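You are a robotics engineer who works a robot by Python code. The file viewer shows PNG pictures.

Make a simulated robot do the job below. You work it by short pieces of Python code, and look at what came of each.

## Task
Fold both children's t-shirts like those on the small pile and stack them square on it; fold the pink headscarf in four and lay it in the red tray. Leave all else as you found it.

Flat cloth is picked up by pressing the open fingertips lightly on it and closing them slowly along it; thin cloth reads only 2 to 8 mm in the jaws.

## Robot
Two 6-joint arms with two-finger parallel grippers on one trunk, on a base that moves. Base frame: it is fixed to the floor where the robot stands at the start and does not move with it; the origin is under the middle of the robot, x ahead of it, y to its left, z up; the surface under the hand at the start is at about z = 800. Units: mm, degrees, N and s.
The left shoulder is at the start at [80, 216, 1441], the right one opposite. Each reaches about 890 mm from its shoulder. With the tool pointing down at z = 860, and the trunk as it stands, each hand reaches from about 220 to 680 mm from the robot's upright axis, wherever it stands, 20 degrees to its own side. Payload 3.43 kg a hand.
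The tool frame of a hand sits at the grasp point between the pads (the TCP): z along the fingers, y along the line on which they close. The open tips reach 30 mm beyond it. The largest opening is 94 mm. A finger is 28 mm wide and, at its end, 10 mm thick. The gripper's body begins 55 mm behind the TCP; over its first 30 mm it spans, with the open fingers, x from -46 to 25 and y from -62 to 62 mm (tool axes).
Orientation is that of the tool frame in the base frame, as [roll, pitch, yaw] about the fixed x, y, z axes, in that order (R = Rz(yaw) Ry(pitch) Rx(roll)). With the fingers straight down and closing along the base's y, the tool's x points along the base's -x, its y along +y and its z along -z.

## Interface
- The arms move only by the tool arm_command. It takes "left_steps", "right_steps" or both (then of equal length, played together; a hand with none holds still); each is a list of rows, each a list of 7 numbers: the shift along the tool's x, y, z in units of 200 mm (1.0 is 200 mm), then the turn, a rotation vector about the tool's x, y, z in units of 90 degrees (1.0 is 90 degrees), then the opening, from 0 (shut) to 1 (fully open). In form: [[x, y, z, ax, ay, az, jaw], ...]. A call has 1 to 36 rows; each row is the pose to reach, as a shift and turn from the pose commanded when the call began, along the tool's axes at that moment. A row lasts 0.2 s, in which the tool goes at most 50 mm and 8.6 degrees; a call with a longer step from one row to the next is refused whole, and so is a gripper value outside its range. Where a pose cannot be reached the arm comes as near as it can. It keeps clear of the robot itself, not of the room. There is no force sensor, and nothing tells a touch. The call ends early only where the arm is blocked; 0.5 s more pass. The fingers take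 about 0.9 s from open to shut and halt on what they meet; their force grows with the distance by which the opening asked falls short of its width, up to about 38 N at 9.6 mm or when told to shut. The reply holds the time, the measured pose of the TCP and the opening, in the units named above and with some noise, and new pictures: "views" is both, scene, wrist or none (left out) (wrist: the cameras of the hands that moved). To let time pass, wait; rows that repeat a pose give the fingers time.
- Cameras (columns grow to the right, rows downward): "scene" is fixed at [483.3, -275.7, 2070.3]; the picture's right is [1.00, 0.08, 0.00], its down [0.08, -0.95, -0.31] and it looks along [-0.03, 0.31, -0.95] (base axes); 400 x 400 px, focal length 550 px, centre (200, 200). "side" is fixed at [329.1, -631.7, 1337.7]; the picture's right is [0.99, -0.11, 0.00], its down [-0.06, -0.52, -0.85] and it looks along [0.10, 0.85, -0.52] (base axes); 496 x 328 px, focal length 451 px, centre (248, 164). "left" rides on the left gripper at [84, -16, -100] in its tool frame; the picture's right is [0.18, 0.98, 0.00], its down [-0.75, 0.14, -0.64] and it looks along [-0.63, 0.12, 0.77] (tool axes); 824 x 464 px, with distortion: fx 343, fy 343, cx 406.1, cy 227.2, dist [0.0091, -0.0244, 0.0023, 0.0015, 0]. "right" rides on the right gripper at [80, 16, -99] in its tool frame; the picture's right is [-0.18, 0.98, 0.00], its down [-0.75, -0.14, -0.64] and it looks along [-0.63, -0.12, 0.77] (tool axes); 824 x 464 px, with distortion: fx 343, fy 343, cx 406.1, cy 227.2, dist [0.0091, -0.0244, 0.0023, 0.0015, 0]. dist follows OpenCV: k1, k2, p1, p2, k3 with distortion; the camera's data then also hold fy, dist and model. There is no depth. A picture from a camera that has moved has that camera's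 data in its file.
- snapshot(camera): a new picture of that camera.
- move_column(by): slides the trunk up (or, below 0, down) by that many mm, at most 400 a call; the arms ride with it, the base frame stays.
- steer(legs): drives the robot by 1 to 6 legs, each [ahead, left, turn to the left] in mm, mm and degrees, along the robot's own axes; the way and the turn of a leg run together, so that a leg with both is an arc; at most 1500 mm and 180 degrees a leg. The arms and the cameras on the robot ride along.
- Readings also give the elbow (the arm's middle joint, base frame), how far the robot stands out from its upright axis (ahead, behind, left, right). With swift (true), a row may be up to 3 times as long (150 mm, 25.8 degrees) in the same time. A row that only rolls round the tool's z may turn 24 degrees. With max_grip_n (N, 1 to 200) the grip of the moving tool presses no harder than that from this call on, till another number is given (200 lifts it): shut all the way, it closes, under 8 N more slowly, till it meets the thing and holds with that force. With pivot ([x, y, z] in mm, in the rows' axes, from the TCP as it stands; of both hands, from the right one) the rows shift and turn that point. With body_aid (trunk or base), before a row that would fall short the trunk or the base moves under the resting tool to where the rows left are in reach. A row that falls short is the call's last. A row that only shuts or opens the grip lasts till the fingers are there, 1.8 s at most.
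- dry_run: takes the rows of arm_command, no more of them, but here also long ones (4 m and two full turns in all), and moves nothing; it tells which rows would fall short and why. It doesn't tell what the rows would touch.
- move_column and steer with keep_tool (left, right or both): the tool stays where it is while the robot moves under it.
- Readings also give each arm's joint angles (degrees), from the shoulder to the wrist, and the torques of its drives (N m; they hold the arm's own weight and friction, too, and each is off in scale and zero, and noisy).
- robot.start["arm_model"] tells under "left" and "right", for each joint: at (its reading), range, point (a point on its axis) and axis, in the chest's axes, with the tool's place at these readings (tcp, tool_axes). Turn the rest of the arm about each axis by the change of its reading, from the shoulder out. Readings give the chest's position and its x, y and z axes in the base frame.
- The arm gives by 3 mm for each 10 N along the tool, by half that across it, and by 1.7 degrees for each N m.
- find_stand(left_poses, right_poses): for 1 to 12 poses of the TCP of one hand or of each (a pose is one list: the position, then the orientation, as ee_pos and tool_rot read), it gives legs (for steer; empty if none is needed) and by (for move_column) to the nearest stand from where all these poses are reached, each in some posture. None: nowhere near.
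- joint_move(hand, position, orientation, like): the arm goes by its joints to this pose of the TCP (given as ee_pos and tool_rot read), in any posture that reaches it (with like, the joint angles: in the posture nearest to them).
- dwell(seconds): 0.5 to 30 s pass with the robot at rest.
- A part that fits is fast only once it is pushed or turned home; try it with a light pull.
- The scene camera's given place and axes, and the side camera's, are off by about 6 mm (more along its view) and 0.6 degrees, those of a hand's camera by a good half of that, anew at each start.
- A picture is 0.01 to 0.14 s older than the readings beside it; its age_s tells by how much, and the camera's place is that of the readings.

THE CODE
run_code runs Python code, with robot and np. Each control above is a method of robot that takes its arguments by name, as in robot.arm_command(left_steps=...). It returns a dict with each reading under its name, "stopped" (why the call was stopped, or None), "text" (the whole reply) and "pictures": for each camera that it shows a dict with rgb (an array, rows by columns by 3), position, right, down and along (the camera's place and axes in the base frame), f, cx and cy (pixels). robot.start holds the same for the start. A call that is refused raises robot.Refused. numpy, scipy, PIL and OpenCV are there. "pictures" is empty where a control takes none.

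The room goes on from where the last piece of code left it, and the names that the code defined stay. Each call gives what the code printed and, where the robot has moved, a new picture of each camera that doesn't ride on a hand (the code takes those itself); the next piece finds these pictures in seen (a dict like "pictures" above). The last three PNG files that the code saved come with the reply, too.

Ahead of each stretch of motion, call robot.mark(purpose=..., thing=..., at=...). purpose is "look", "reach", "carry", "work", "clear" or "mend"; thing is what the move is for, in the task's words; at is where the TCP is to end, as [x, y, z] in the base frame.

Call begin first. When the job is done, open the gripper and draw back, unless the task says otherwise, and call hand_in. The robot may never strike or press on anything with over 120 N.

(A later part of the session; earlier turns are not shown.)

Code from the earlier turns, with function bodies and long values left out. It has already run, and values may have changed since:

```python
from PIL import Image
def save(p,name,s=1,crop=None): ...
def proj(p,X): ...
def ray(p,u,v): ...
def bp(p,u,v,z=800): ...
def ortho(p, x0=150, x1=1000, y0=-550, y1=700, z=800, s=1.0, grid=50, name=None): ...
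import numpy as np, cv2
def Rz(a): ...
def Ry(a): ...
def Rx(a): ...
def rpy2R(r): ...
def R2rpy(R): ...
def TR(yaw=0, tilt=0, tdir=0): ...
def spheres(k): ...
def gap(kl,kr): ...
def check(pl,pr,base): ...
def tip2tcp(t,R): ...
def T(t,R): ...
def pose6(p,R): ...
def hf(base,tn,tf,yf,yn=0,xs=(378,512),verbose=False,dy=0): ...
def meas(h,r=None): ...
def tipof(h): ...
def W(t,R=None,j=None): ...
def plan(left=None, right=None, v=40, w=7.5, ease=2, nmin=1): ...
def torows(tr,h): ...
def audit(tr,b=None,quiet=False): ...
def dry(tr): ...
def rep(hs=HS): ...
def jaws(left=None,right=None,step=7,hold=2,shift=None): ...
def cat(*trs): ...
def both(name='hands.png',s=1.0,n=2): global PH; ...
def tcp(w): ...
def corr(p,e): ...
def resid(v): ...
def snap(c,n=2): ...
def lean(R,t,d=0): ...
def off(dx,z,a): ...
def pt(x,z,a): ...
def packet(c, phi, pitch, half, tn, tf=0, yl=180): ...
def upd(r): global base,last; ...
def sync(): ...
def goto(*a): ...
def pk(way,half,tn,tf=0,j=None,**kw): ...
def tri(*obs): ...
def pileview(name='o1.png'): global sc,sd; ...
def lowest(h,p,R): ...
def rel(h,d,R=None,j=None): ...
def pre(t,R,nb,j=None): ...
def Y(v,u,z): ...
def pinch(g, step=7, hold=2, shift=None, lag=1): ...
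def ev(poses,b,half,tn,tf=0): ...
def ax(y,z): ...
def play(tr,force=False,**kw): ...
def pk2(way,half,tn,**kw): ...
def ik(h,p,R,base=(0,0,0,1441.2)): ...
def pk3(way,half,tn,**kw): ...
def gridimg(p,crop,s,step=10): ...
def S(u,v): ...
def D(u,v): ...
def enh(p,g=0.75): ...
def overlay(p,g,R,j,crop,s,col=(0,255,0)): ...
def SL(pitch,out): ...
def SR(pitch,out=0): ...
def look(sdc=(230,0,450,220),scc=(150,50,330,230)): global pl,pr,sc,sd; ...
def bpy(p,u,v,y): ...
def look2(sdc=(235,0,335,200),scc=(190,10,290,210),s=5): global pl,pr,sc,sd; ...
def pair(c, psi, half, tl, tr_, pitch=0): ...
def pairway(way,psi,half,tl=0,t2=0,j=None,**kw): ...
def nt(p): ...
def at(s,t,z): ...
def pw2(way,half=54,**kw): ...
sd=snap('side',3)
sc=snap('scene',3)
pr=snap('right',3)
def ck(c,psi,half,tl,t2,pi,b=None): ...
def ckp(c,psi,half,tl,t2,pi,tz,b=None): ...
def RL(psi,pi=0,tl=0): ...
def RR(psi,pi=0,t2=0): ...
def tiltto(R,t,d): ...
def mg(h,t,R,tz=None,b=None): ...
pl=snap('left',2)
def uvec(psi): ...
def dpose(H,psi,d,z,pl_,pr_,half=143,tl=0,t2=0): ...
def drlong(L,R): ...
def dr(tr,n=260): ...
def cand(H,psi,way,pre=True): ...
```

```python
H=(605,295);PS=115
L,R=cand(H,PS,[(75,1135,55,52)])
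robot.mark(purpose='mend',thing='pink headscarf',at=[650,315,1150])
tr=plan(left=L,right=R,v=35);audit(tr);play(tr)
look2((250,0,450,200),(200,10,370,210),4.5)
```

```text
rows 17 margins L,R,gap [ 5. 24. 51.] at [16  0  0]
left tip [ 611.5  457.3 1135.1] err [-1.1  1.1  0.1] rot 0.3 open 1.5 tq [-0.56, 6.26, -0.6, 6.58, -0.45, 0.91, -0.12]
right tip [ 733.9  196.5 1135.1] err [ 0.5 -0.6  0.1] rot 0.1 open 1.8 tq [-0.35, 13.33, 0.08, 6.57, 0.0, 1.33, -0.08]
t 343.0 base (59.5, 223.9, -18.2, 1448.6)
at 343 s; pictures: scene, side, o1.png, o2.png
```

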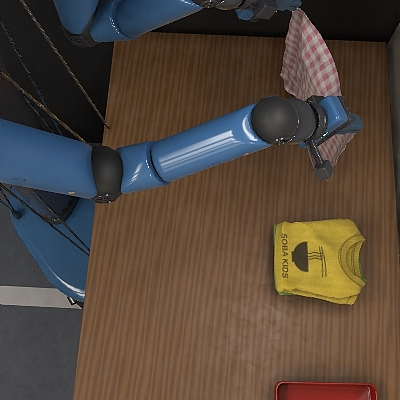

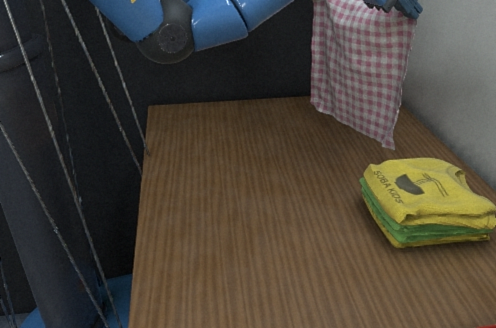

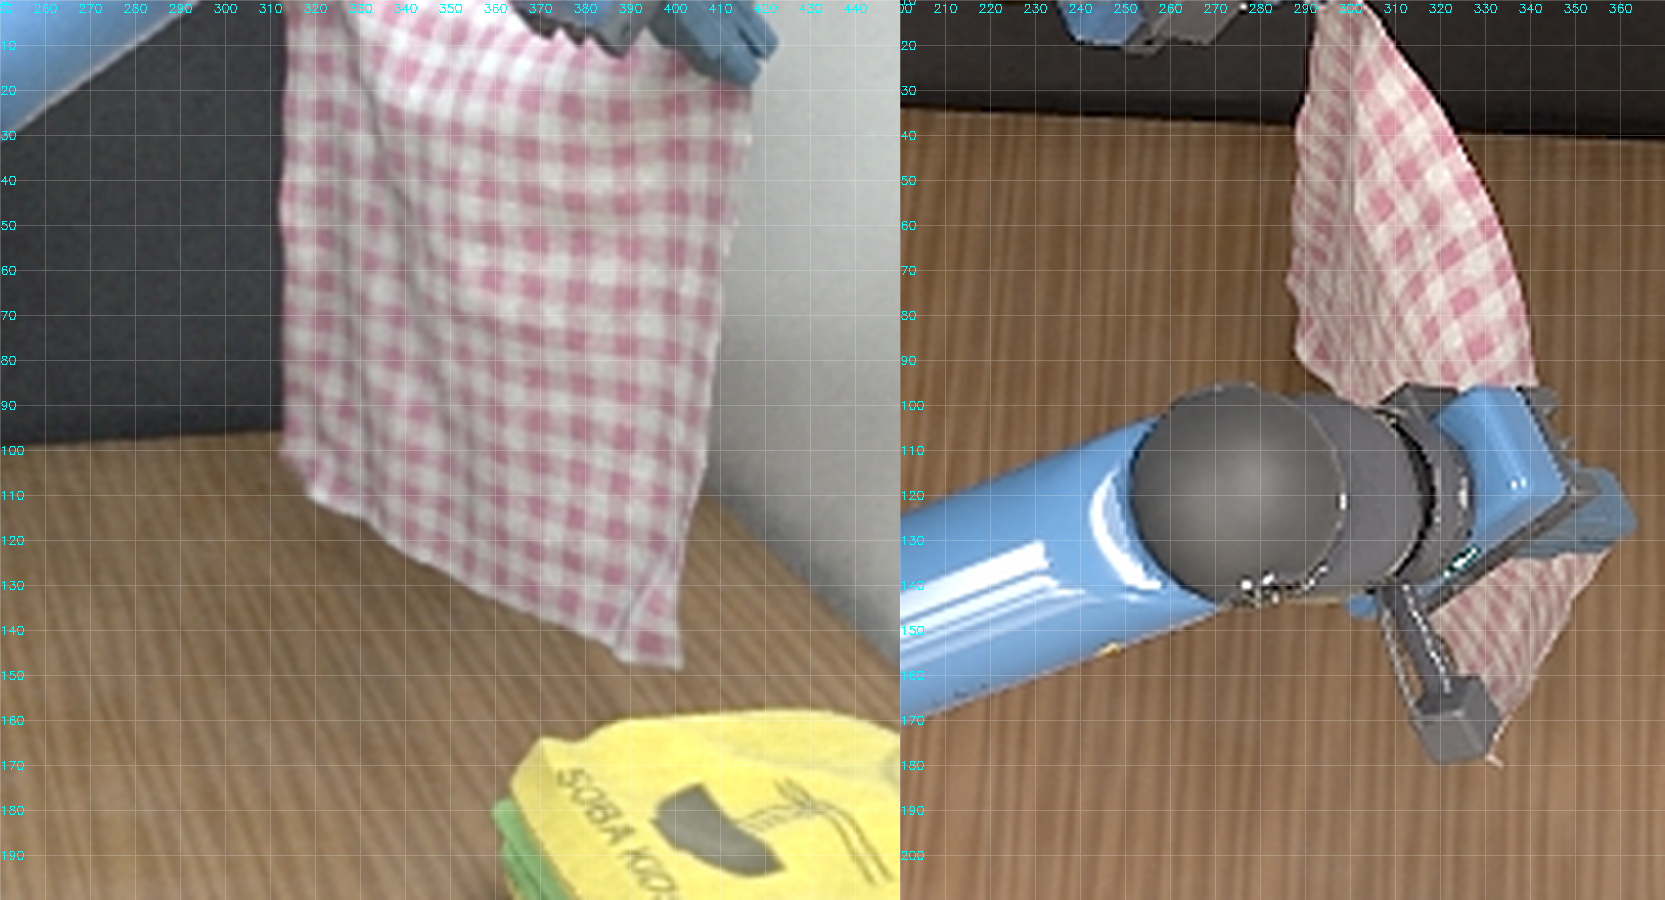

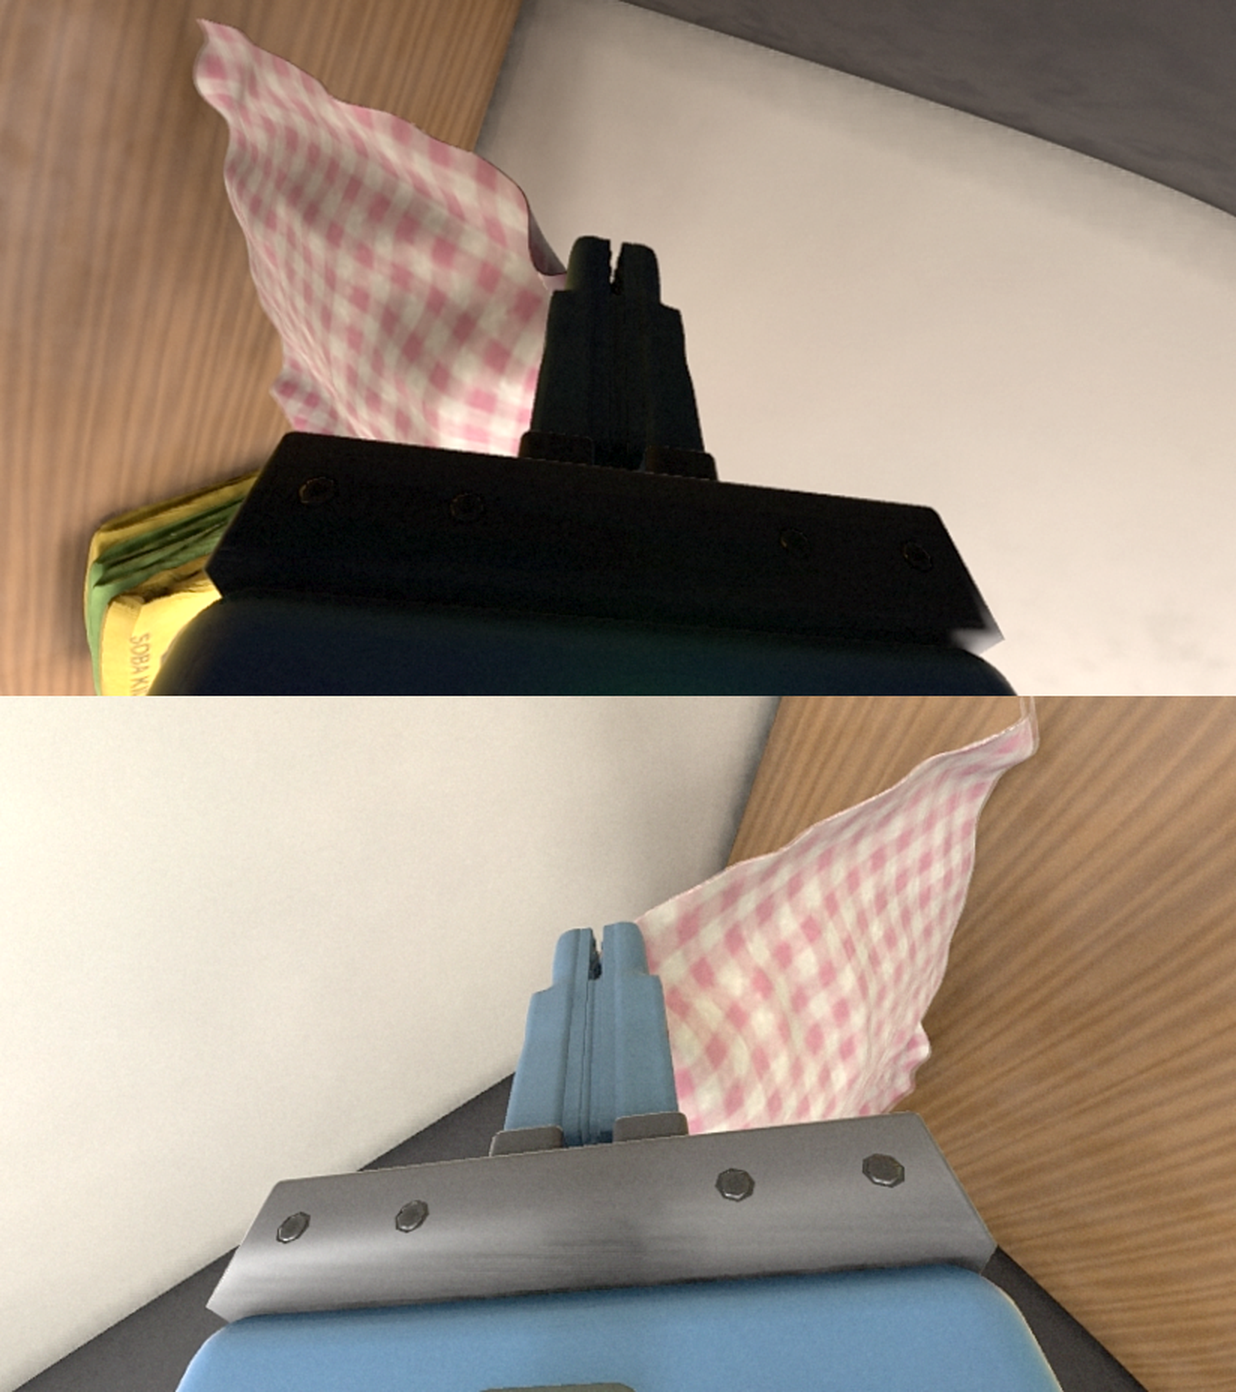

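```python
print('D',tri((sd,401.5,148.3),(sc,333.8,180.2)))
print('C',tri((sd,312,101),(pl,131,13)),tri((sd,312,101),(sc,288.5,72)))
print('C2',tri((sd,318.5,111),(pl,130,52)))
for h,p_ in (('l',pl),('r',pr)): pass
save(enh(pl,0.45),'o1.png',5,crop=(300,100,480,320))
save(enh(pr,0.8),'o2.png',5,crop=(330,110,520,300))
```

```text
D (array([760.2, 190.8, 841.5]), [0.4, 0.4])
C (array([630.3, 469. , 843.5]), [2.1, 8.8]) (array([635.2, 478.3, 836. ]), [2.7, 2.9])
C2 (array([642.2, 437.4, 828. ]), [2.3, 9.0])
at 343 s; pictures: o1.png, o2.png
```

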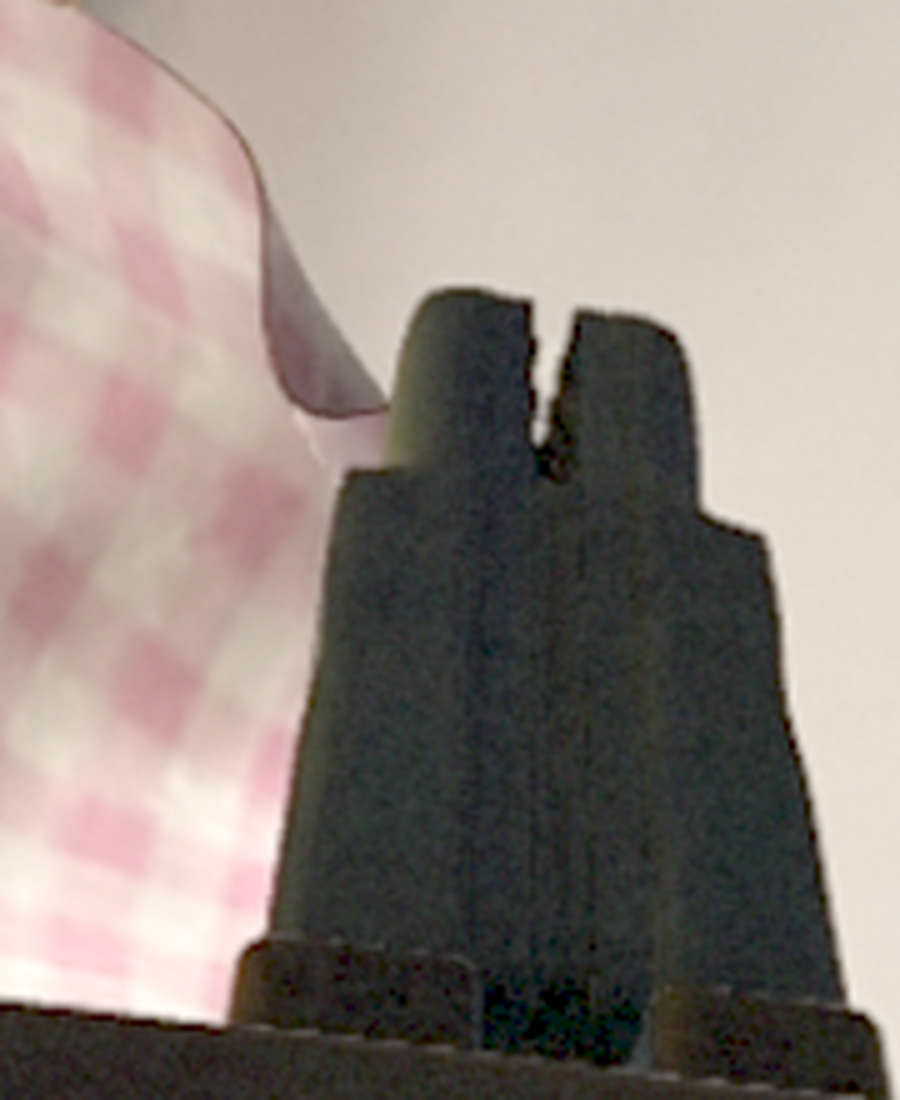

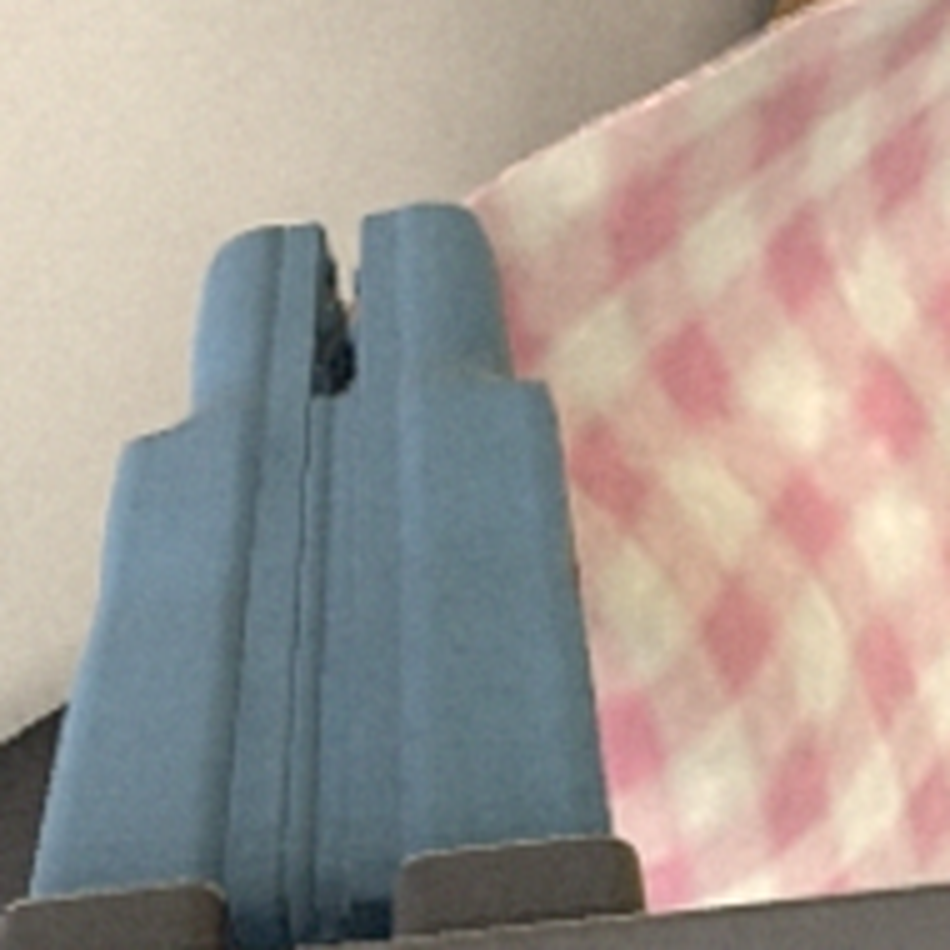

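```python
way=[(62,1102,50,49),(0,1070,40,42),(-80,1022,26,33),(-152,964,10,22)]
LR=[dpose(H,PS,*w_,half=146.5) for w_ in way]
tr=plan(left=[a for a,b in LR],right=[b for a,b in LR],v=24);audit(tr);print(dr(tr,500))
LR2=[dpose(H,PS,*w_,half=146.5) for w_ in way+[(-125,915,10,22),(-70,868,10,24),(0,815,12,28)]]
t2_=plan(left=[a for a,b in LR2],right=[b for a,b in LR2],v=45);audit(t2_);print(dr(t2_,500))
```

```text
rows 14 margins L,R,gap [  2.  24. 187.] at [ 7 13  0]
every row is in reach
rows 14 margins L,R,gap [  2.   4. 189.] at [ 4 13  0]
every row is in reach
at 345 s; pictures: scene, side
```

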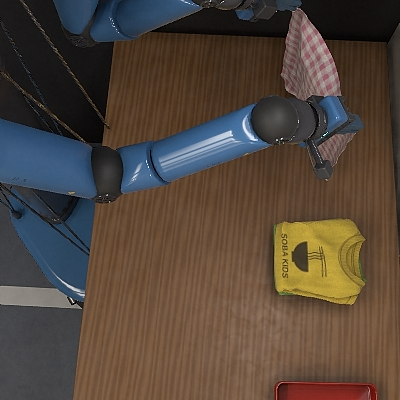

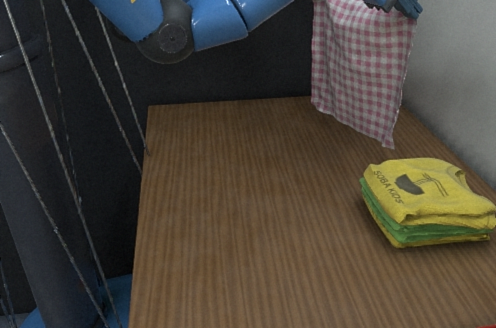

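```python
robot.mark(purpose='work',thing='pink headscarf',at=[467,231,994])
play(tr)
look2((180,20,400,210),(150,50,340,220),4.2)
ortho(enh(sc,0.8),380,760,60,520,802,2.5,20,'o3.png');
```

```text
left tip [404.7 362.8 964.8] err [-0.6 -0.7  0.8] rot 0.2 open 1.5 tq [-0.23, 0.45, -0.58, 6.34, -0.17, 0.08, -0.12]
right tip [528.2  97.3 964.7] err [-0.9 -0.7  0.8] rot 0.2 open 1.8 tq [-0.28, 8.11, 0.02, 5.68, 0.01, 0.46, -0.04]
t 348.1 base (59.2, 223.9, -18.2, 1448.7)
at 348 s; pictures: scene, side, o1.png, o2.png, o3.png
```

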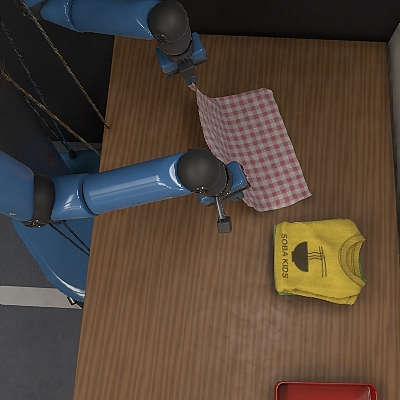

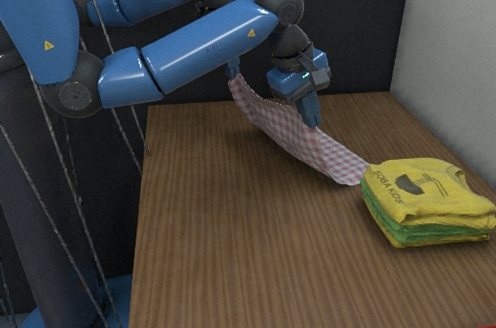

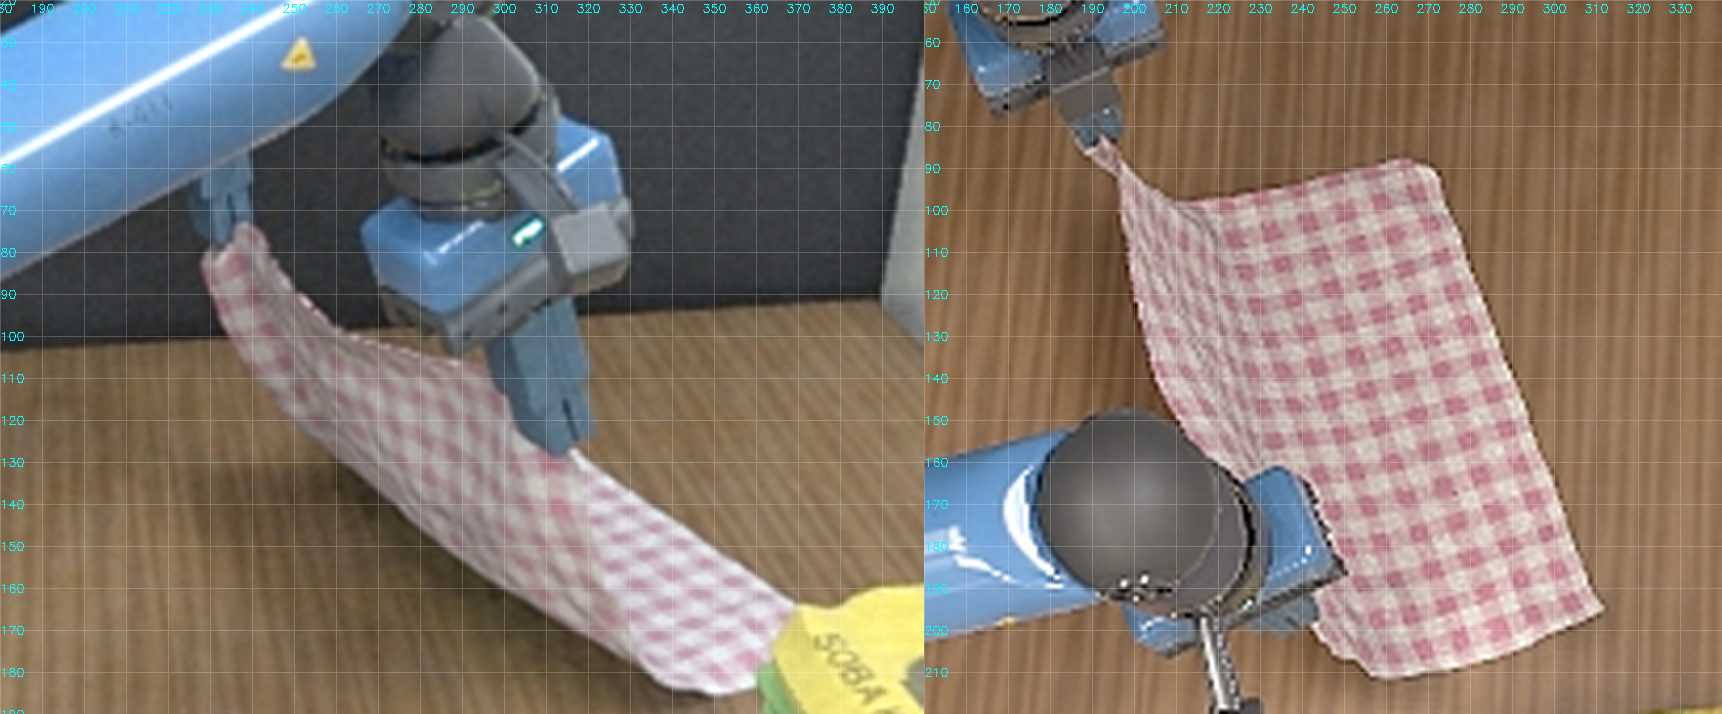

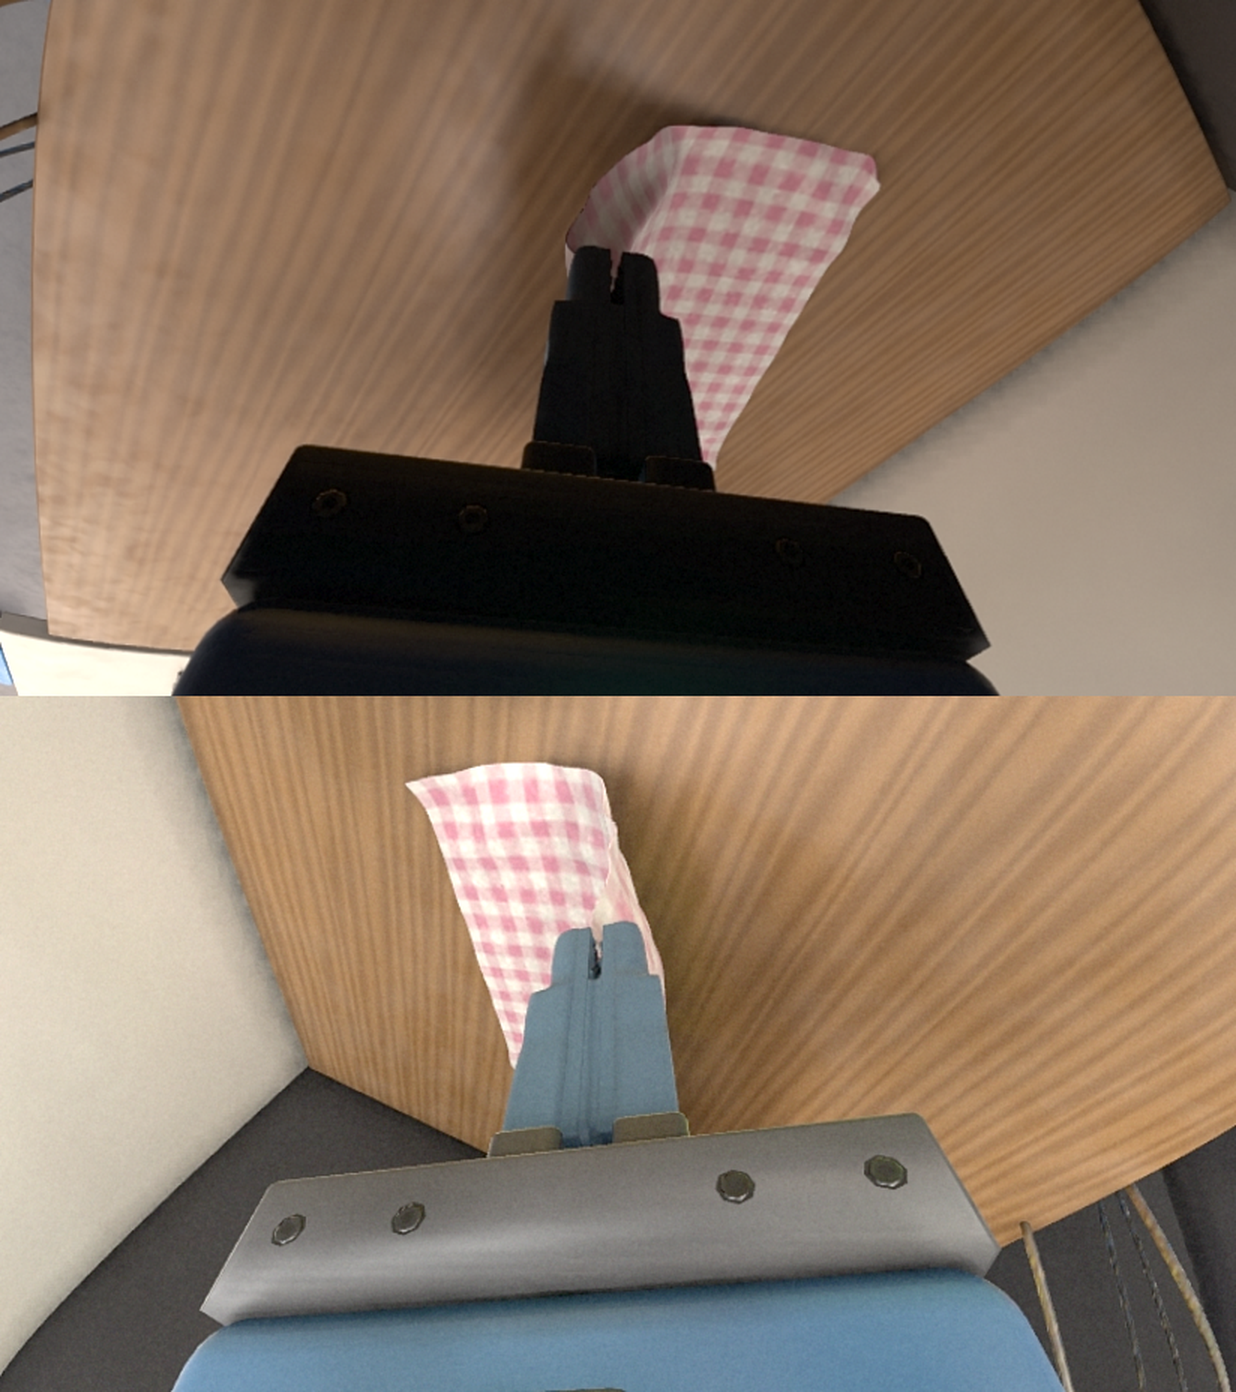

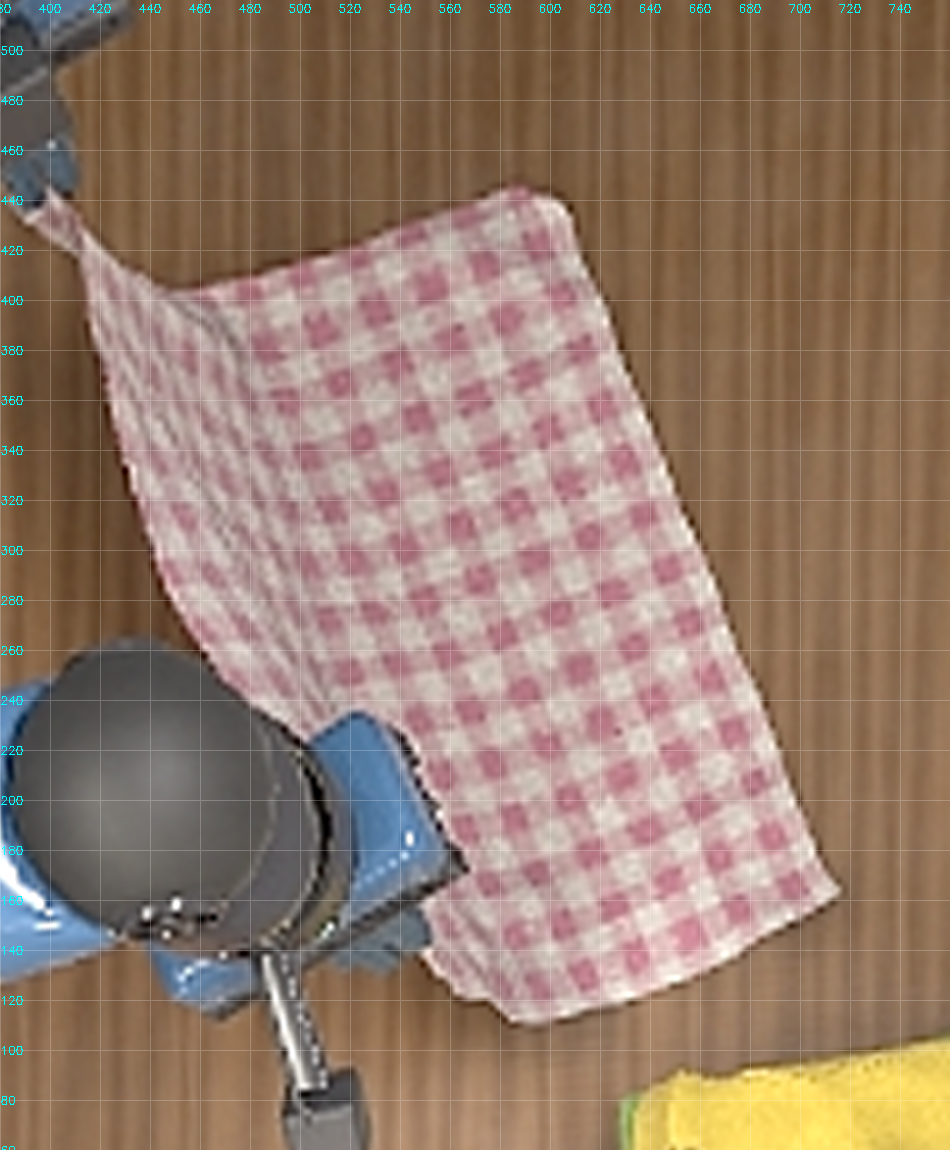

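```python
H=(657,309);PS=112
for tz in (1378,1360):
    out=[]
    for d,z,a,b in ((-160,895,8,20),(-100,885,8,22),(-55,858,8,24),(-30,815,8,24),(-30,806,8,20),(10,806,8,28)):
        l,r_=dpose(H,PS,d,z,a,b,half=147)
        out.append(np.round(check(T(l[0],l[1]),T(r_[0],r_[1]),(*base[:3],tz))).astype(int).tolist())
    c=np.array([*H,803.])-80*uvec(PS)
    print(tz,out,'ridge',c.round(),ckp(c,PS-90,54,0,12,0,tz))
```

```text
1378 [[6, 23, 195], [7, 28, 195], [12, 27, 196], [20, 15, 196], [22, 8, 195], [22, 0, 196]] ridge [583. 279. 803.] [18, 10, 10]
1360 [[2, 20, 195], [3, 28, 195], [9, 27, 196], [17, 20, 196], [18, 13, 195], [19, 5, 196]] ridge [583. 279. 803.] [15, 10, 11]
at 348 s; pictures: none, as the robot has not moved
```

```python
robot.mark(purpose='work',thing='pink headscarf',at=[622,296,850])
r=robot.move_column(by=-70);upd(r);sync();print(r['stopped'],base,tipof('left'),tipof('right'))
way=[(-140,895,9,22),(-85,878,8,23),(-52,848,8,24),(-40,828,8,24)]
LR=[dpose(H,PS,*w_,half=147) for w_ in way]
tr=plan(left=[a for a,b in LR],right=[b for a,b in LR],v=24);audit(tr);play(tr)
look2((220,60,420,220),(170,60,340,230),4.5)
ortho(enh(sc,0.8),440,760,60,520,803,2.5,20,'o3.png');
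```

```text
None (59.7, 223.9, -18.2, 1378.2) [405.02136087 363.20160673 894.65576741] [529.38526618  97.54946762 894.88448436]
rows 11 margins L,R,gap [  6.  23. 194.] at [ 4 10  0]
left tip [564.  430.4 827.3] err [-0.8  0.2 -0.7] rot 0.2 open 1.5 tq [-0.54, 7.76, -0.61, 6.97, -0.15, 0.29, -0.03]
right tip [675.  156.9 827.1] err [ 0.  -0.6 -0.9] rot 0.3 open 1.8 tq [0.06, 12.94, 0.12, 6.45, 0.0, 0.58, -0.1]
t 352.5 base (59.6, 223.9, -18.2, 1378.2)
at 353 s; pictures: scene, side, o1.png, o2.png, o3.png
```

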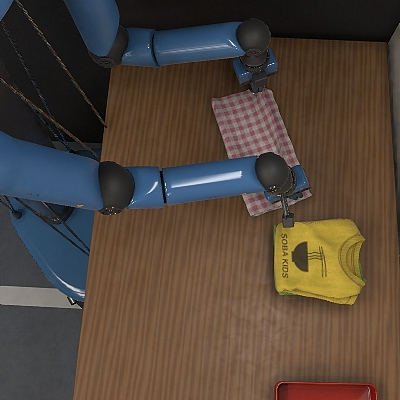

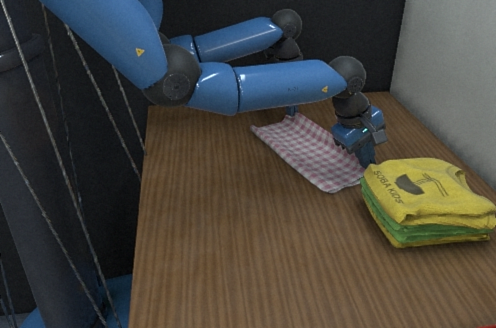

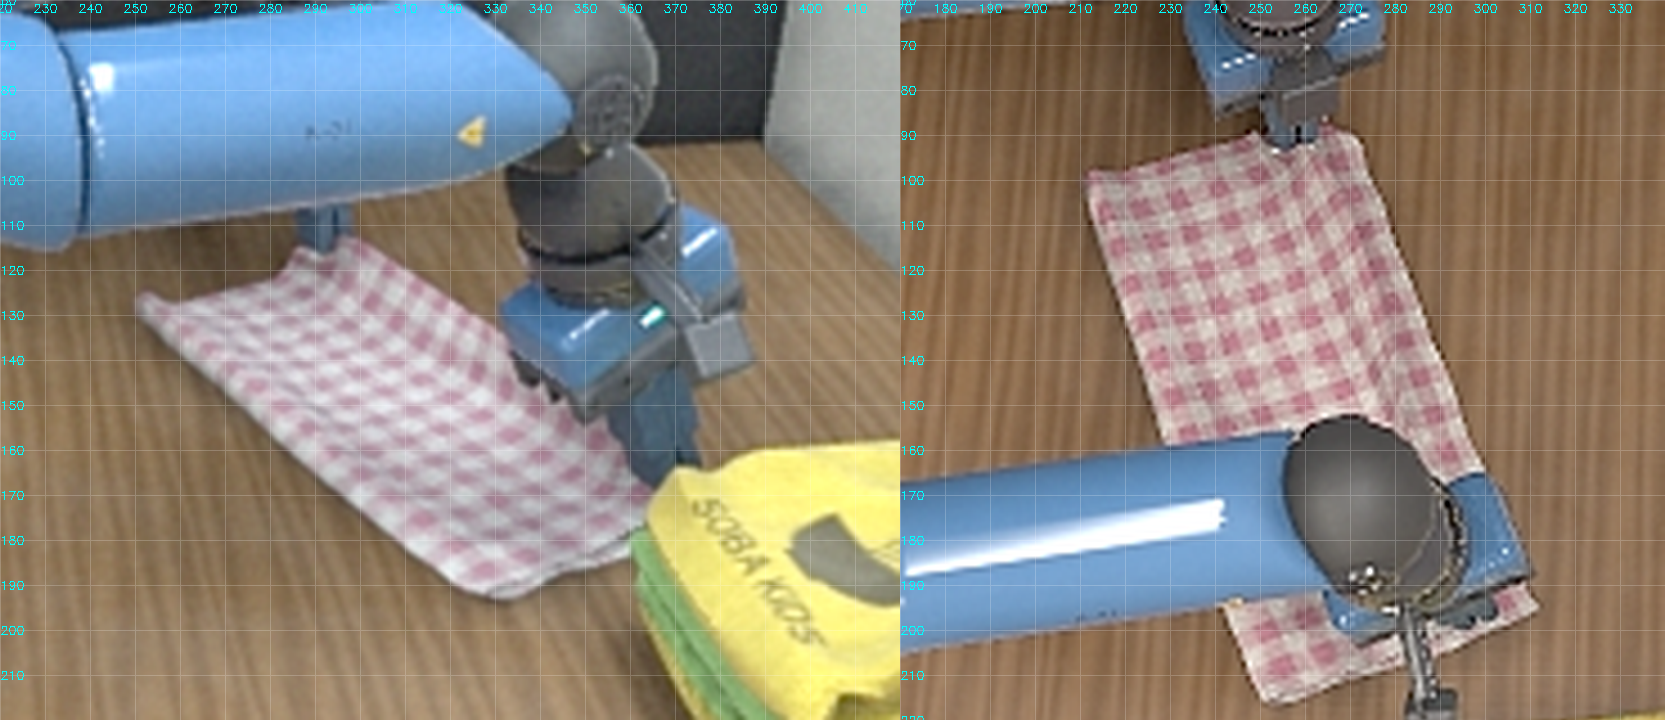

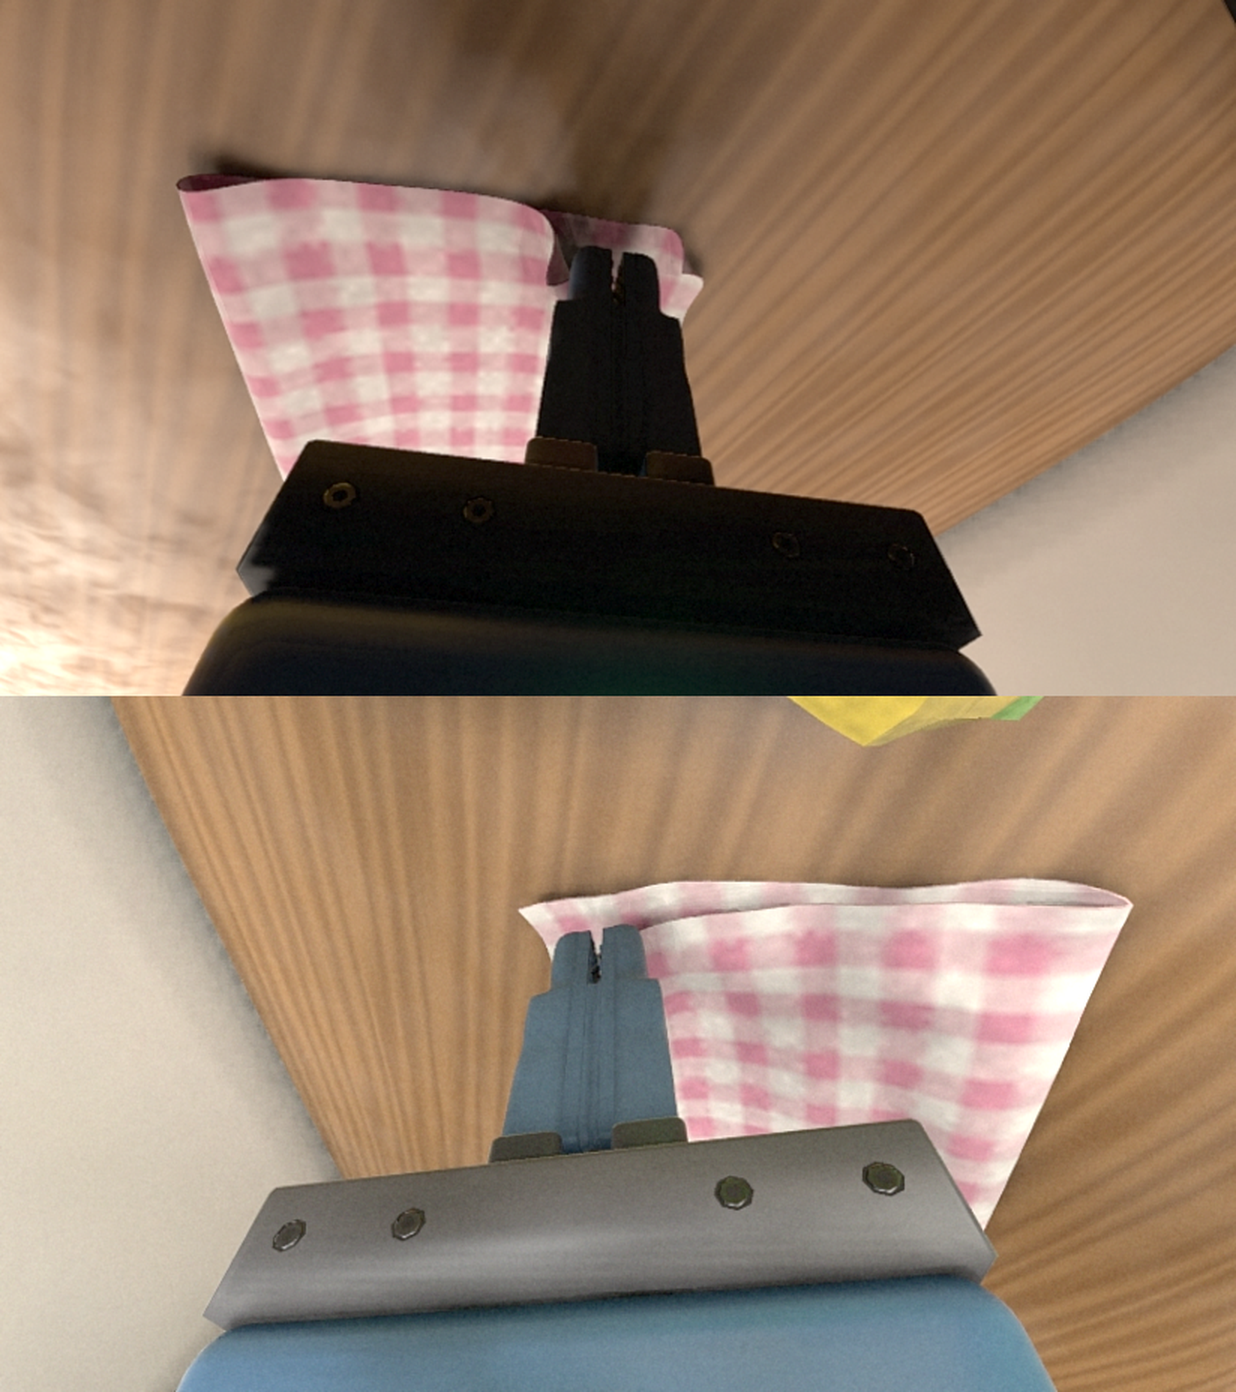

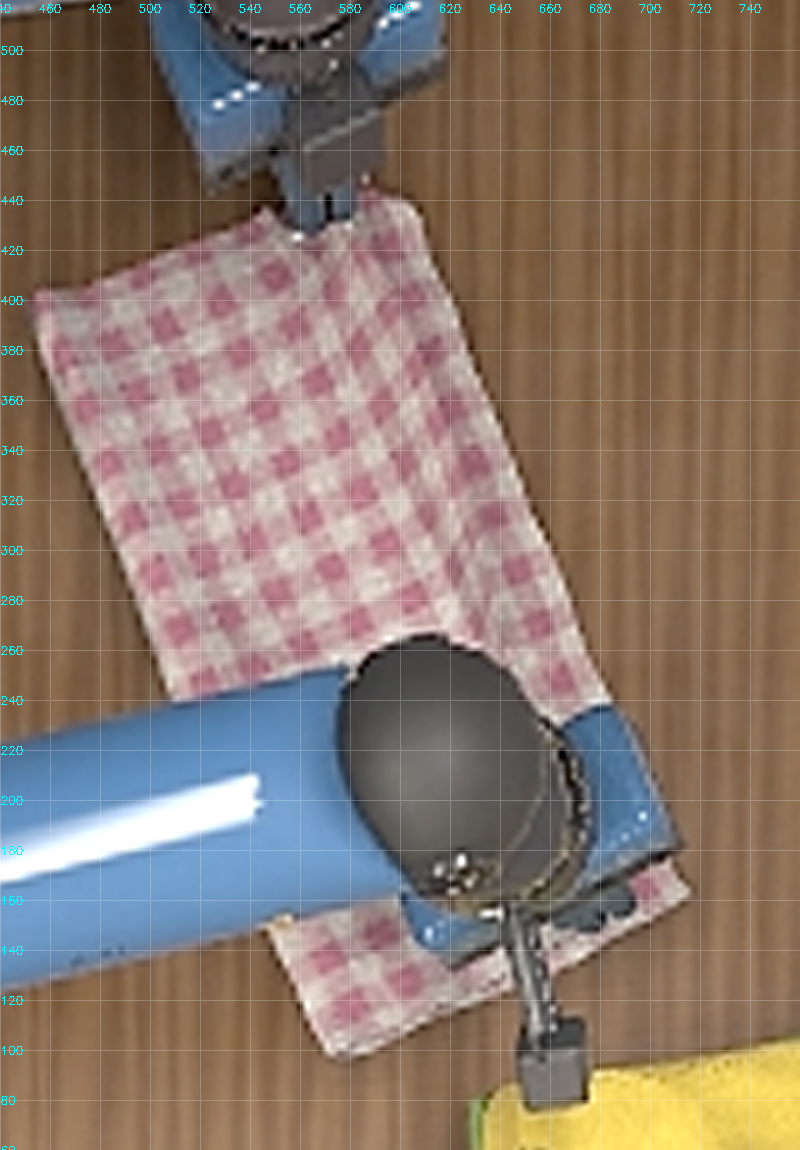

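```python
def orthouv(p,O,psi,d0,d1,v0,v1,z,s=5,grid=10):
    u=uvec(psi);v=uvec(psi+90)
    ds=np.arange(d0,d1,1/s);vs=np.arange(v1,v0,-1/s);D_,V_=np.meshgrid(ds,vs)
    X=np.array([O[0],O[1],z])+D_[...,None]*u+V_[...,None]*v
    uv=proj(p,X).astype(np.float32);off=0.5 if 'dist' not in p else 0
    im=cv2.remap(np.ascontiguousarray(p['rgb']),uv[...,0]-off,uv[...,1]-off,cv2.INTER_CUBIC);ov=im.copy()
    gx=range(int(np.ceil(d0/grid))*grid,d1,grid);gy=range(int(np.ceil(v0/grid))*grid,v1,grid)
    for x in gx: cv2.line(ov,(int((x-d0)*s),0),(int((x-d0)*s),im.shape[0]),(255,255,255),1)
    for y in gy: cv2.line(ov,(0,int((v1-y)*s)),(im.shape[1],int((v1-y)*s)),(255,255,255),1)
    im=cv2.addWeighted(im,0.8,ov,0.2,0)
    for x in gx: cv2.putText(im,str(x),(int((x-d0)*s)-14,12),0,0.38,(0,255,255),1)
    for y in gy: cv2.putText(im,str(y),(0,int((v1-y)*s)+4),0,0.38,(0,255,255),1)
    return im
a=orthouv(enh(pl,0.75),H,PS,-175,20,80,175,804,7);b=orthouv(enh(pr,1.1),H,PS,-175,20,-180,-85,804,7)
Image.fromarray(np.vstack([a,b])).save('o1.png')
Image.fromarray(orthouv(enh(sc,0.9),H,PS,-175,20,-180,180,804,3.5,20)).save('o2.png')
```

```text
at 353 s; pictures: o1.png, o2.png
```

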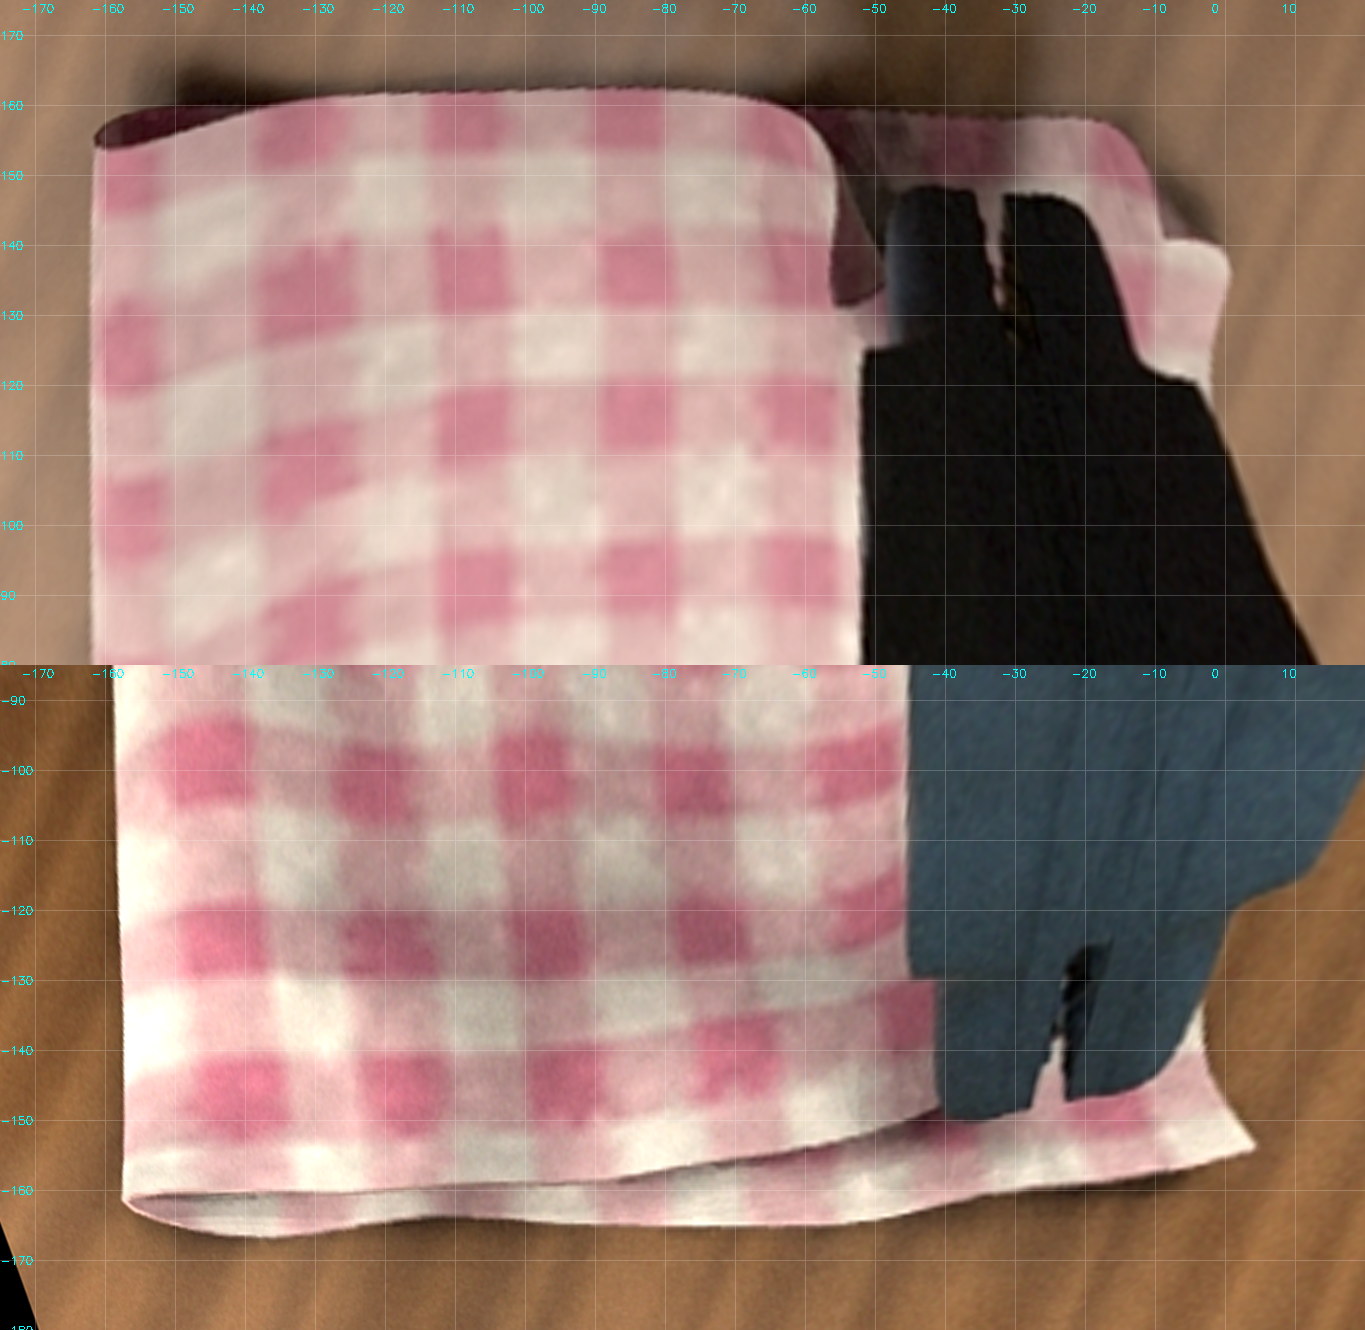

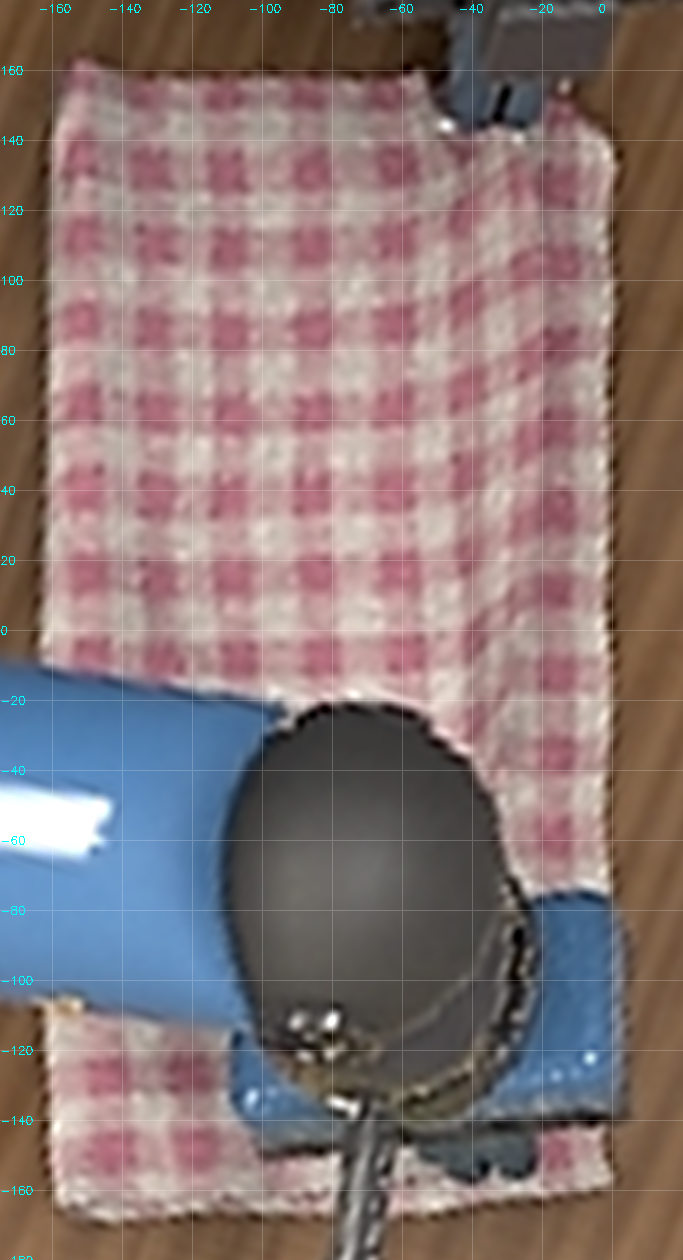

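```python
u=uvec(PS);v=uvec(PS+90);H3=np.array([*H,0.])
def hp(d,vv,z): return H3+u*d+v*vv+[0,0,z]
Rl=RL(PS,6,0);Rr=RR(PS,21,-12)
print(lowest('right',*T(hp(-37,-149,811),Rr)), mg('right',hp(-37,-149,811),Rr), mg('right',hp(-5,-149,816),RR(PS,25,-12)))
tr=plan(left=[W(hp(-27,147,809),Rl)],right=[W(hp(-37,-149,812),Rr)],v=10);audit(tr);print(dr(tr))
```

```text
(array([666., 167., 805.]), array([577., 184., 857.]), array([619.,  93., 913.])) 13 6
rows 5 margins L,R,gap [ 18.  14. 176.] at [0 4 4]
every row is in reach
at 353 s; pictures: scene, side
```

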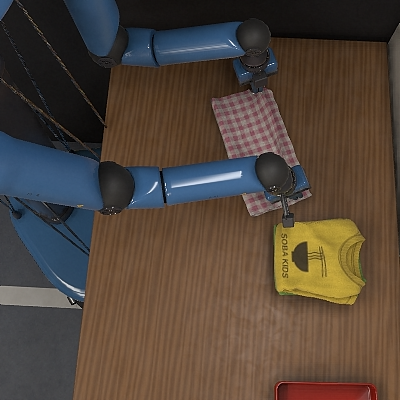

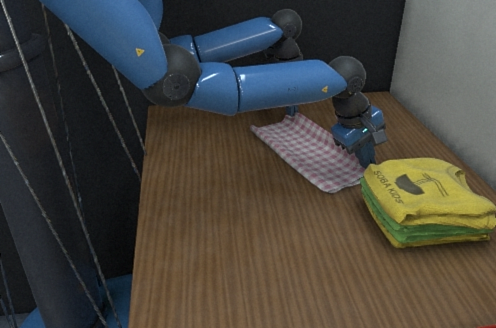

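```python
play(tr)
robot.mark(purpose='clear',thing='pink headscarf',at=[650,305,860])
tr=plan(left=[W(hp(-10,147,811),Rl,34)],right=[W(hp(-21,-149,818),Rr,34)],v=5,nmin=4,ease=0);play(tr)
look2((220,60,420,220),(170,60,340,230),4.5)
```

```text
left tip [576.4 436.  808.6] err [-0.6  0.7 -0.4] rot 0.3 open 1.5 tq [-0.14, 8.41, -0.62, 6.9, -0.14, 0.19, -0.04]
right tip [678.4 156.9 812.4] err [-0.  -0.   0.4] rot 0.2 open 1.8 tq [0.46, 13.65, -0.15, 5.47, -0.23, 0.3, -0.12]
t 354.1 base (59.5, 224.0, -18.2, 1378.2)
left tip [591.9 442.2 810.3] err [-0.7  0.8 -0.7] rot 0.3 open 33.9 tq [-0.03, 9.21, -0.62, 7.02, -0.05, 0.19, -0.05]
right tip [692.7 162.9 817.1] err [-0.6 -0.  -0.9] rot 0.2 open 33.9 tq [-0.2, 14.12, 0.27, 6.14, -0.22, 0.41, -0.12]
t 355.3 base (59.9, 224.2, -18.2, 1378.1)
at 355 s; pictures: scene, side, o1.png, o2.png
```

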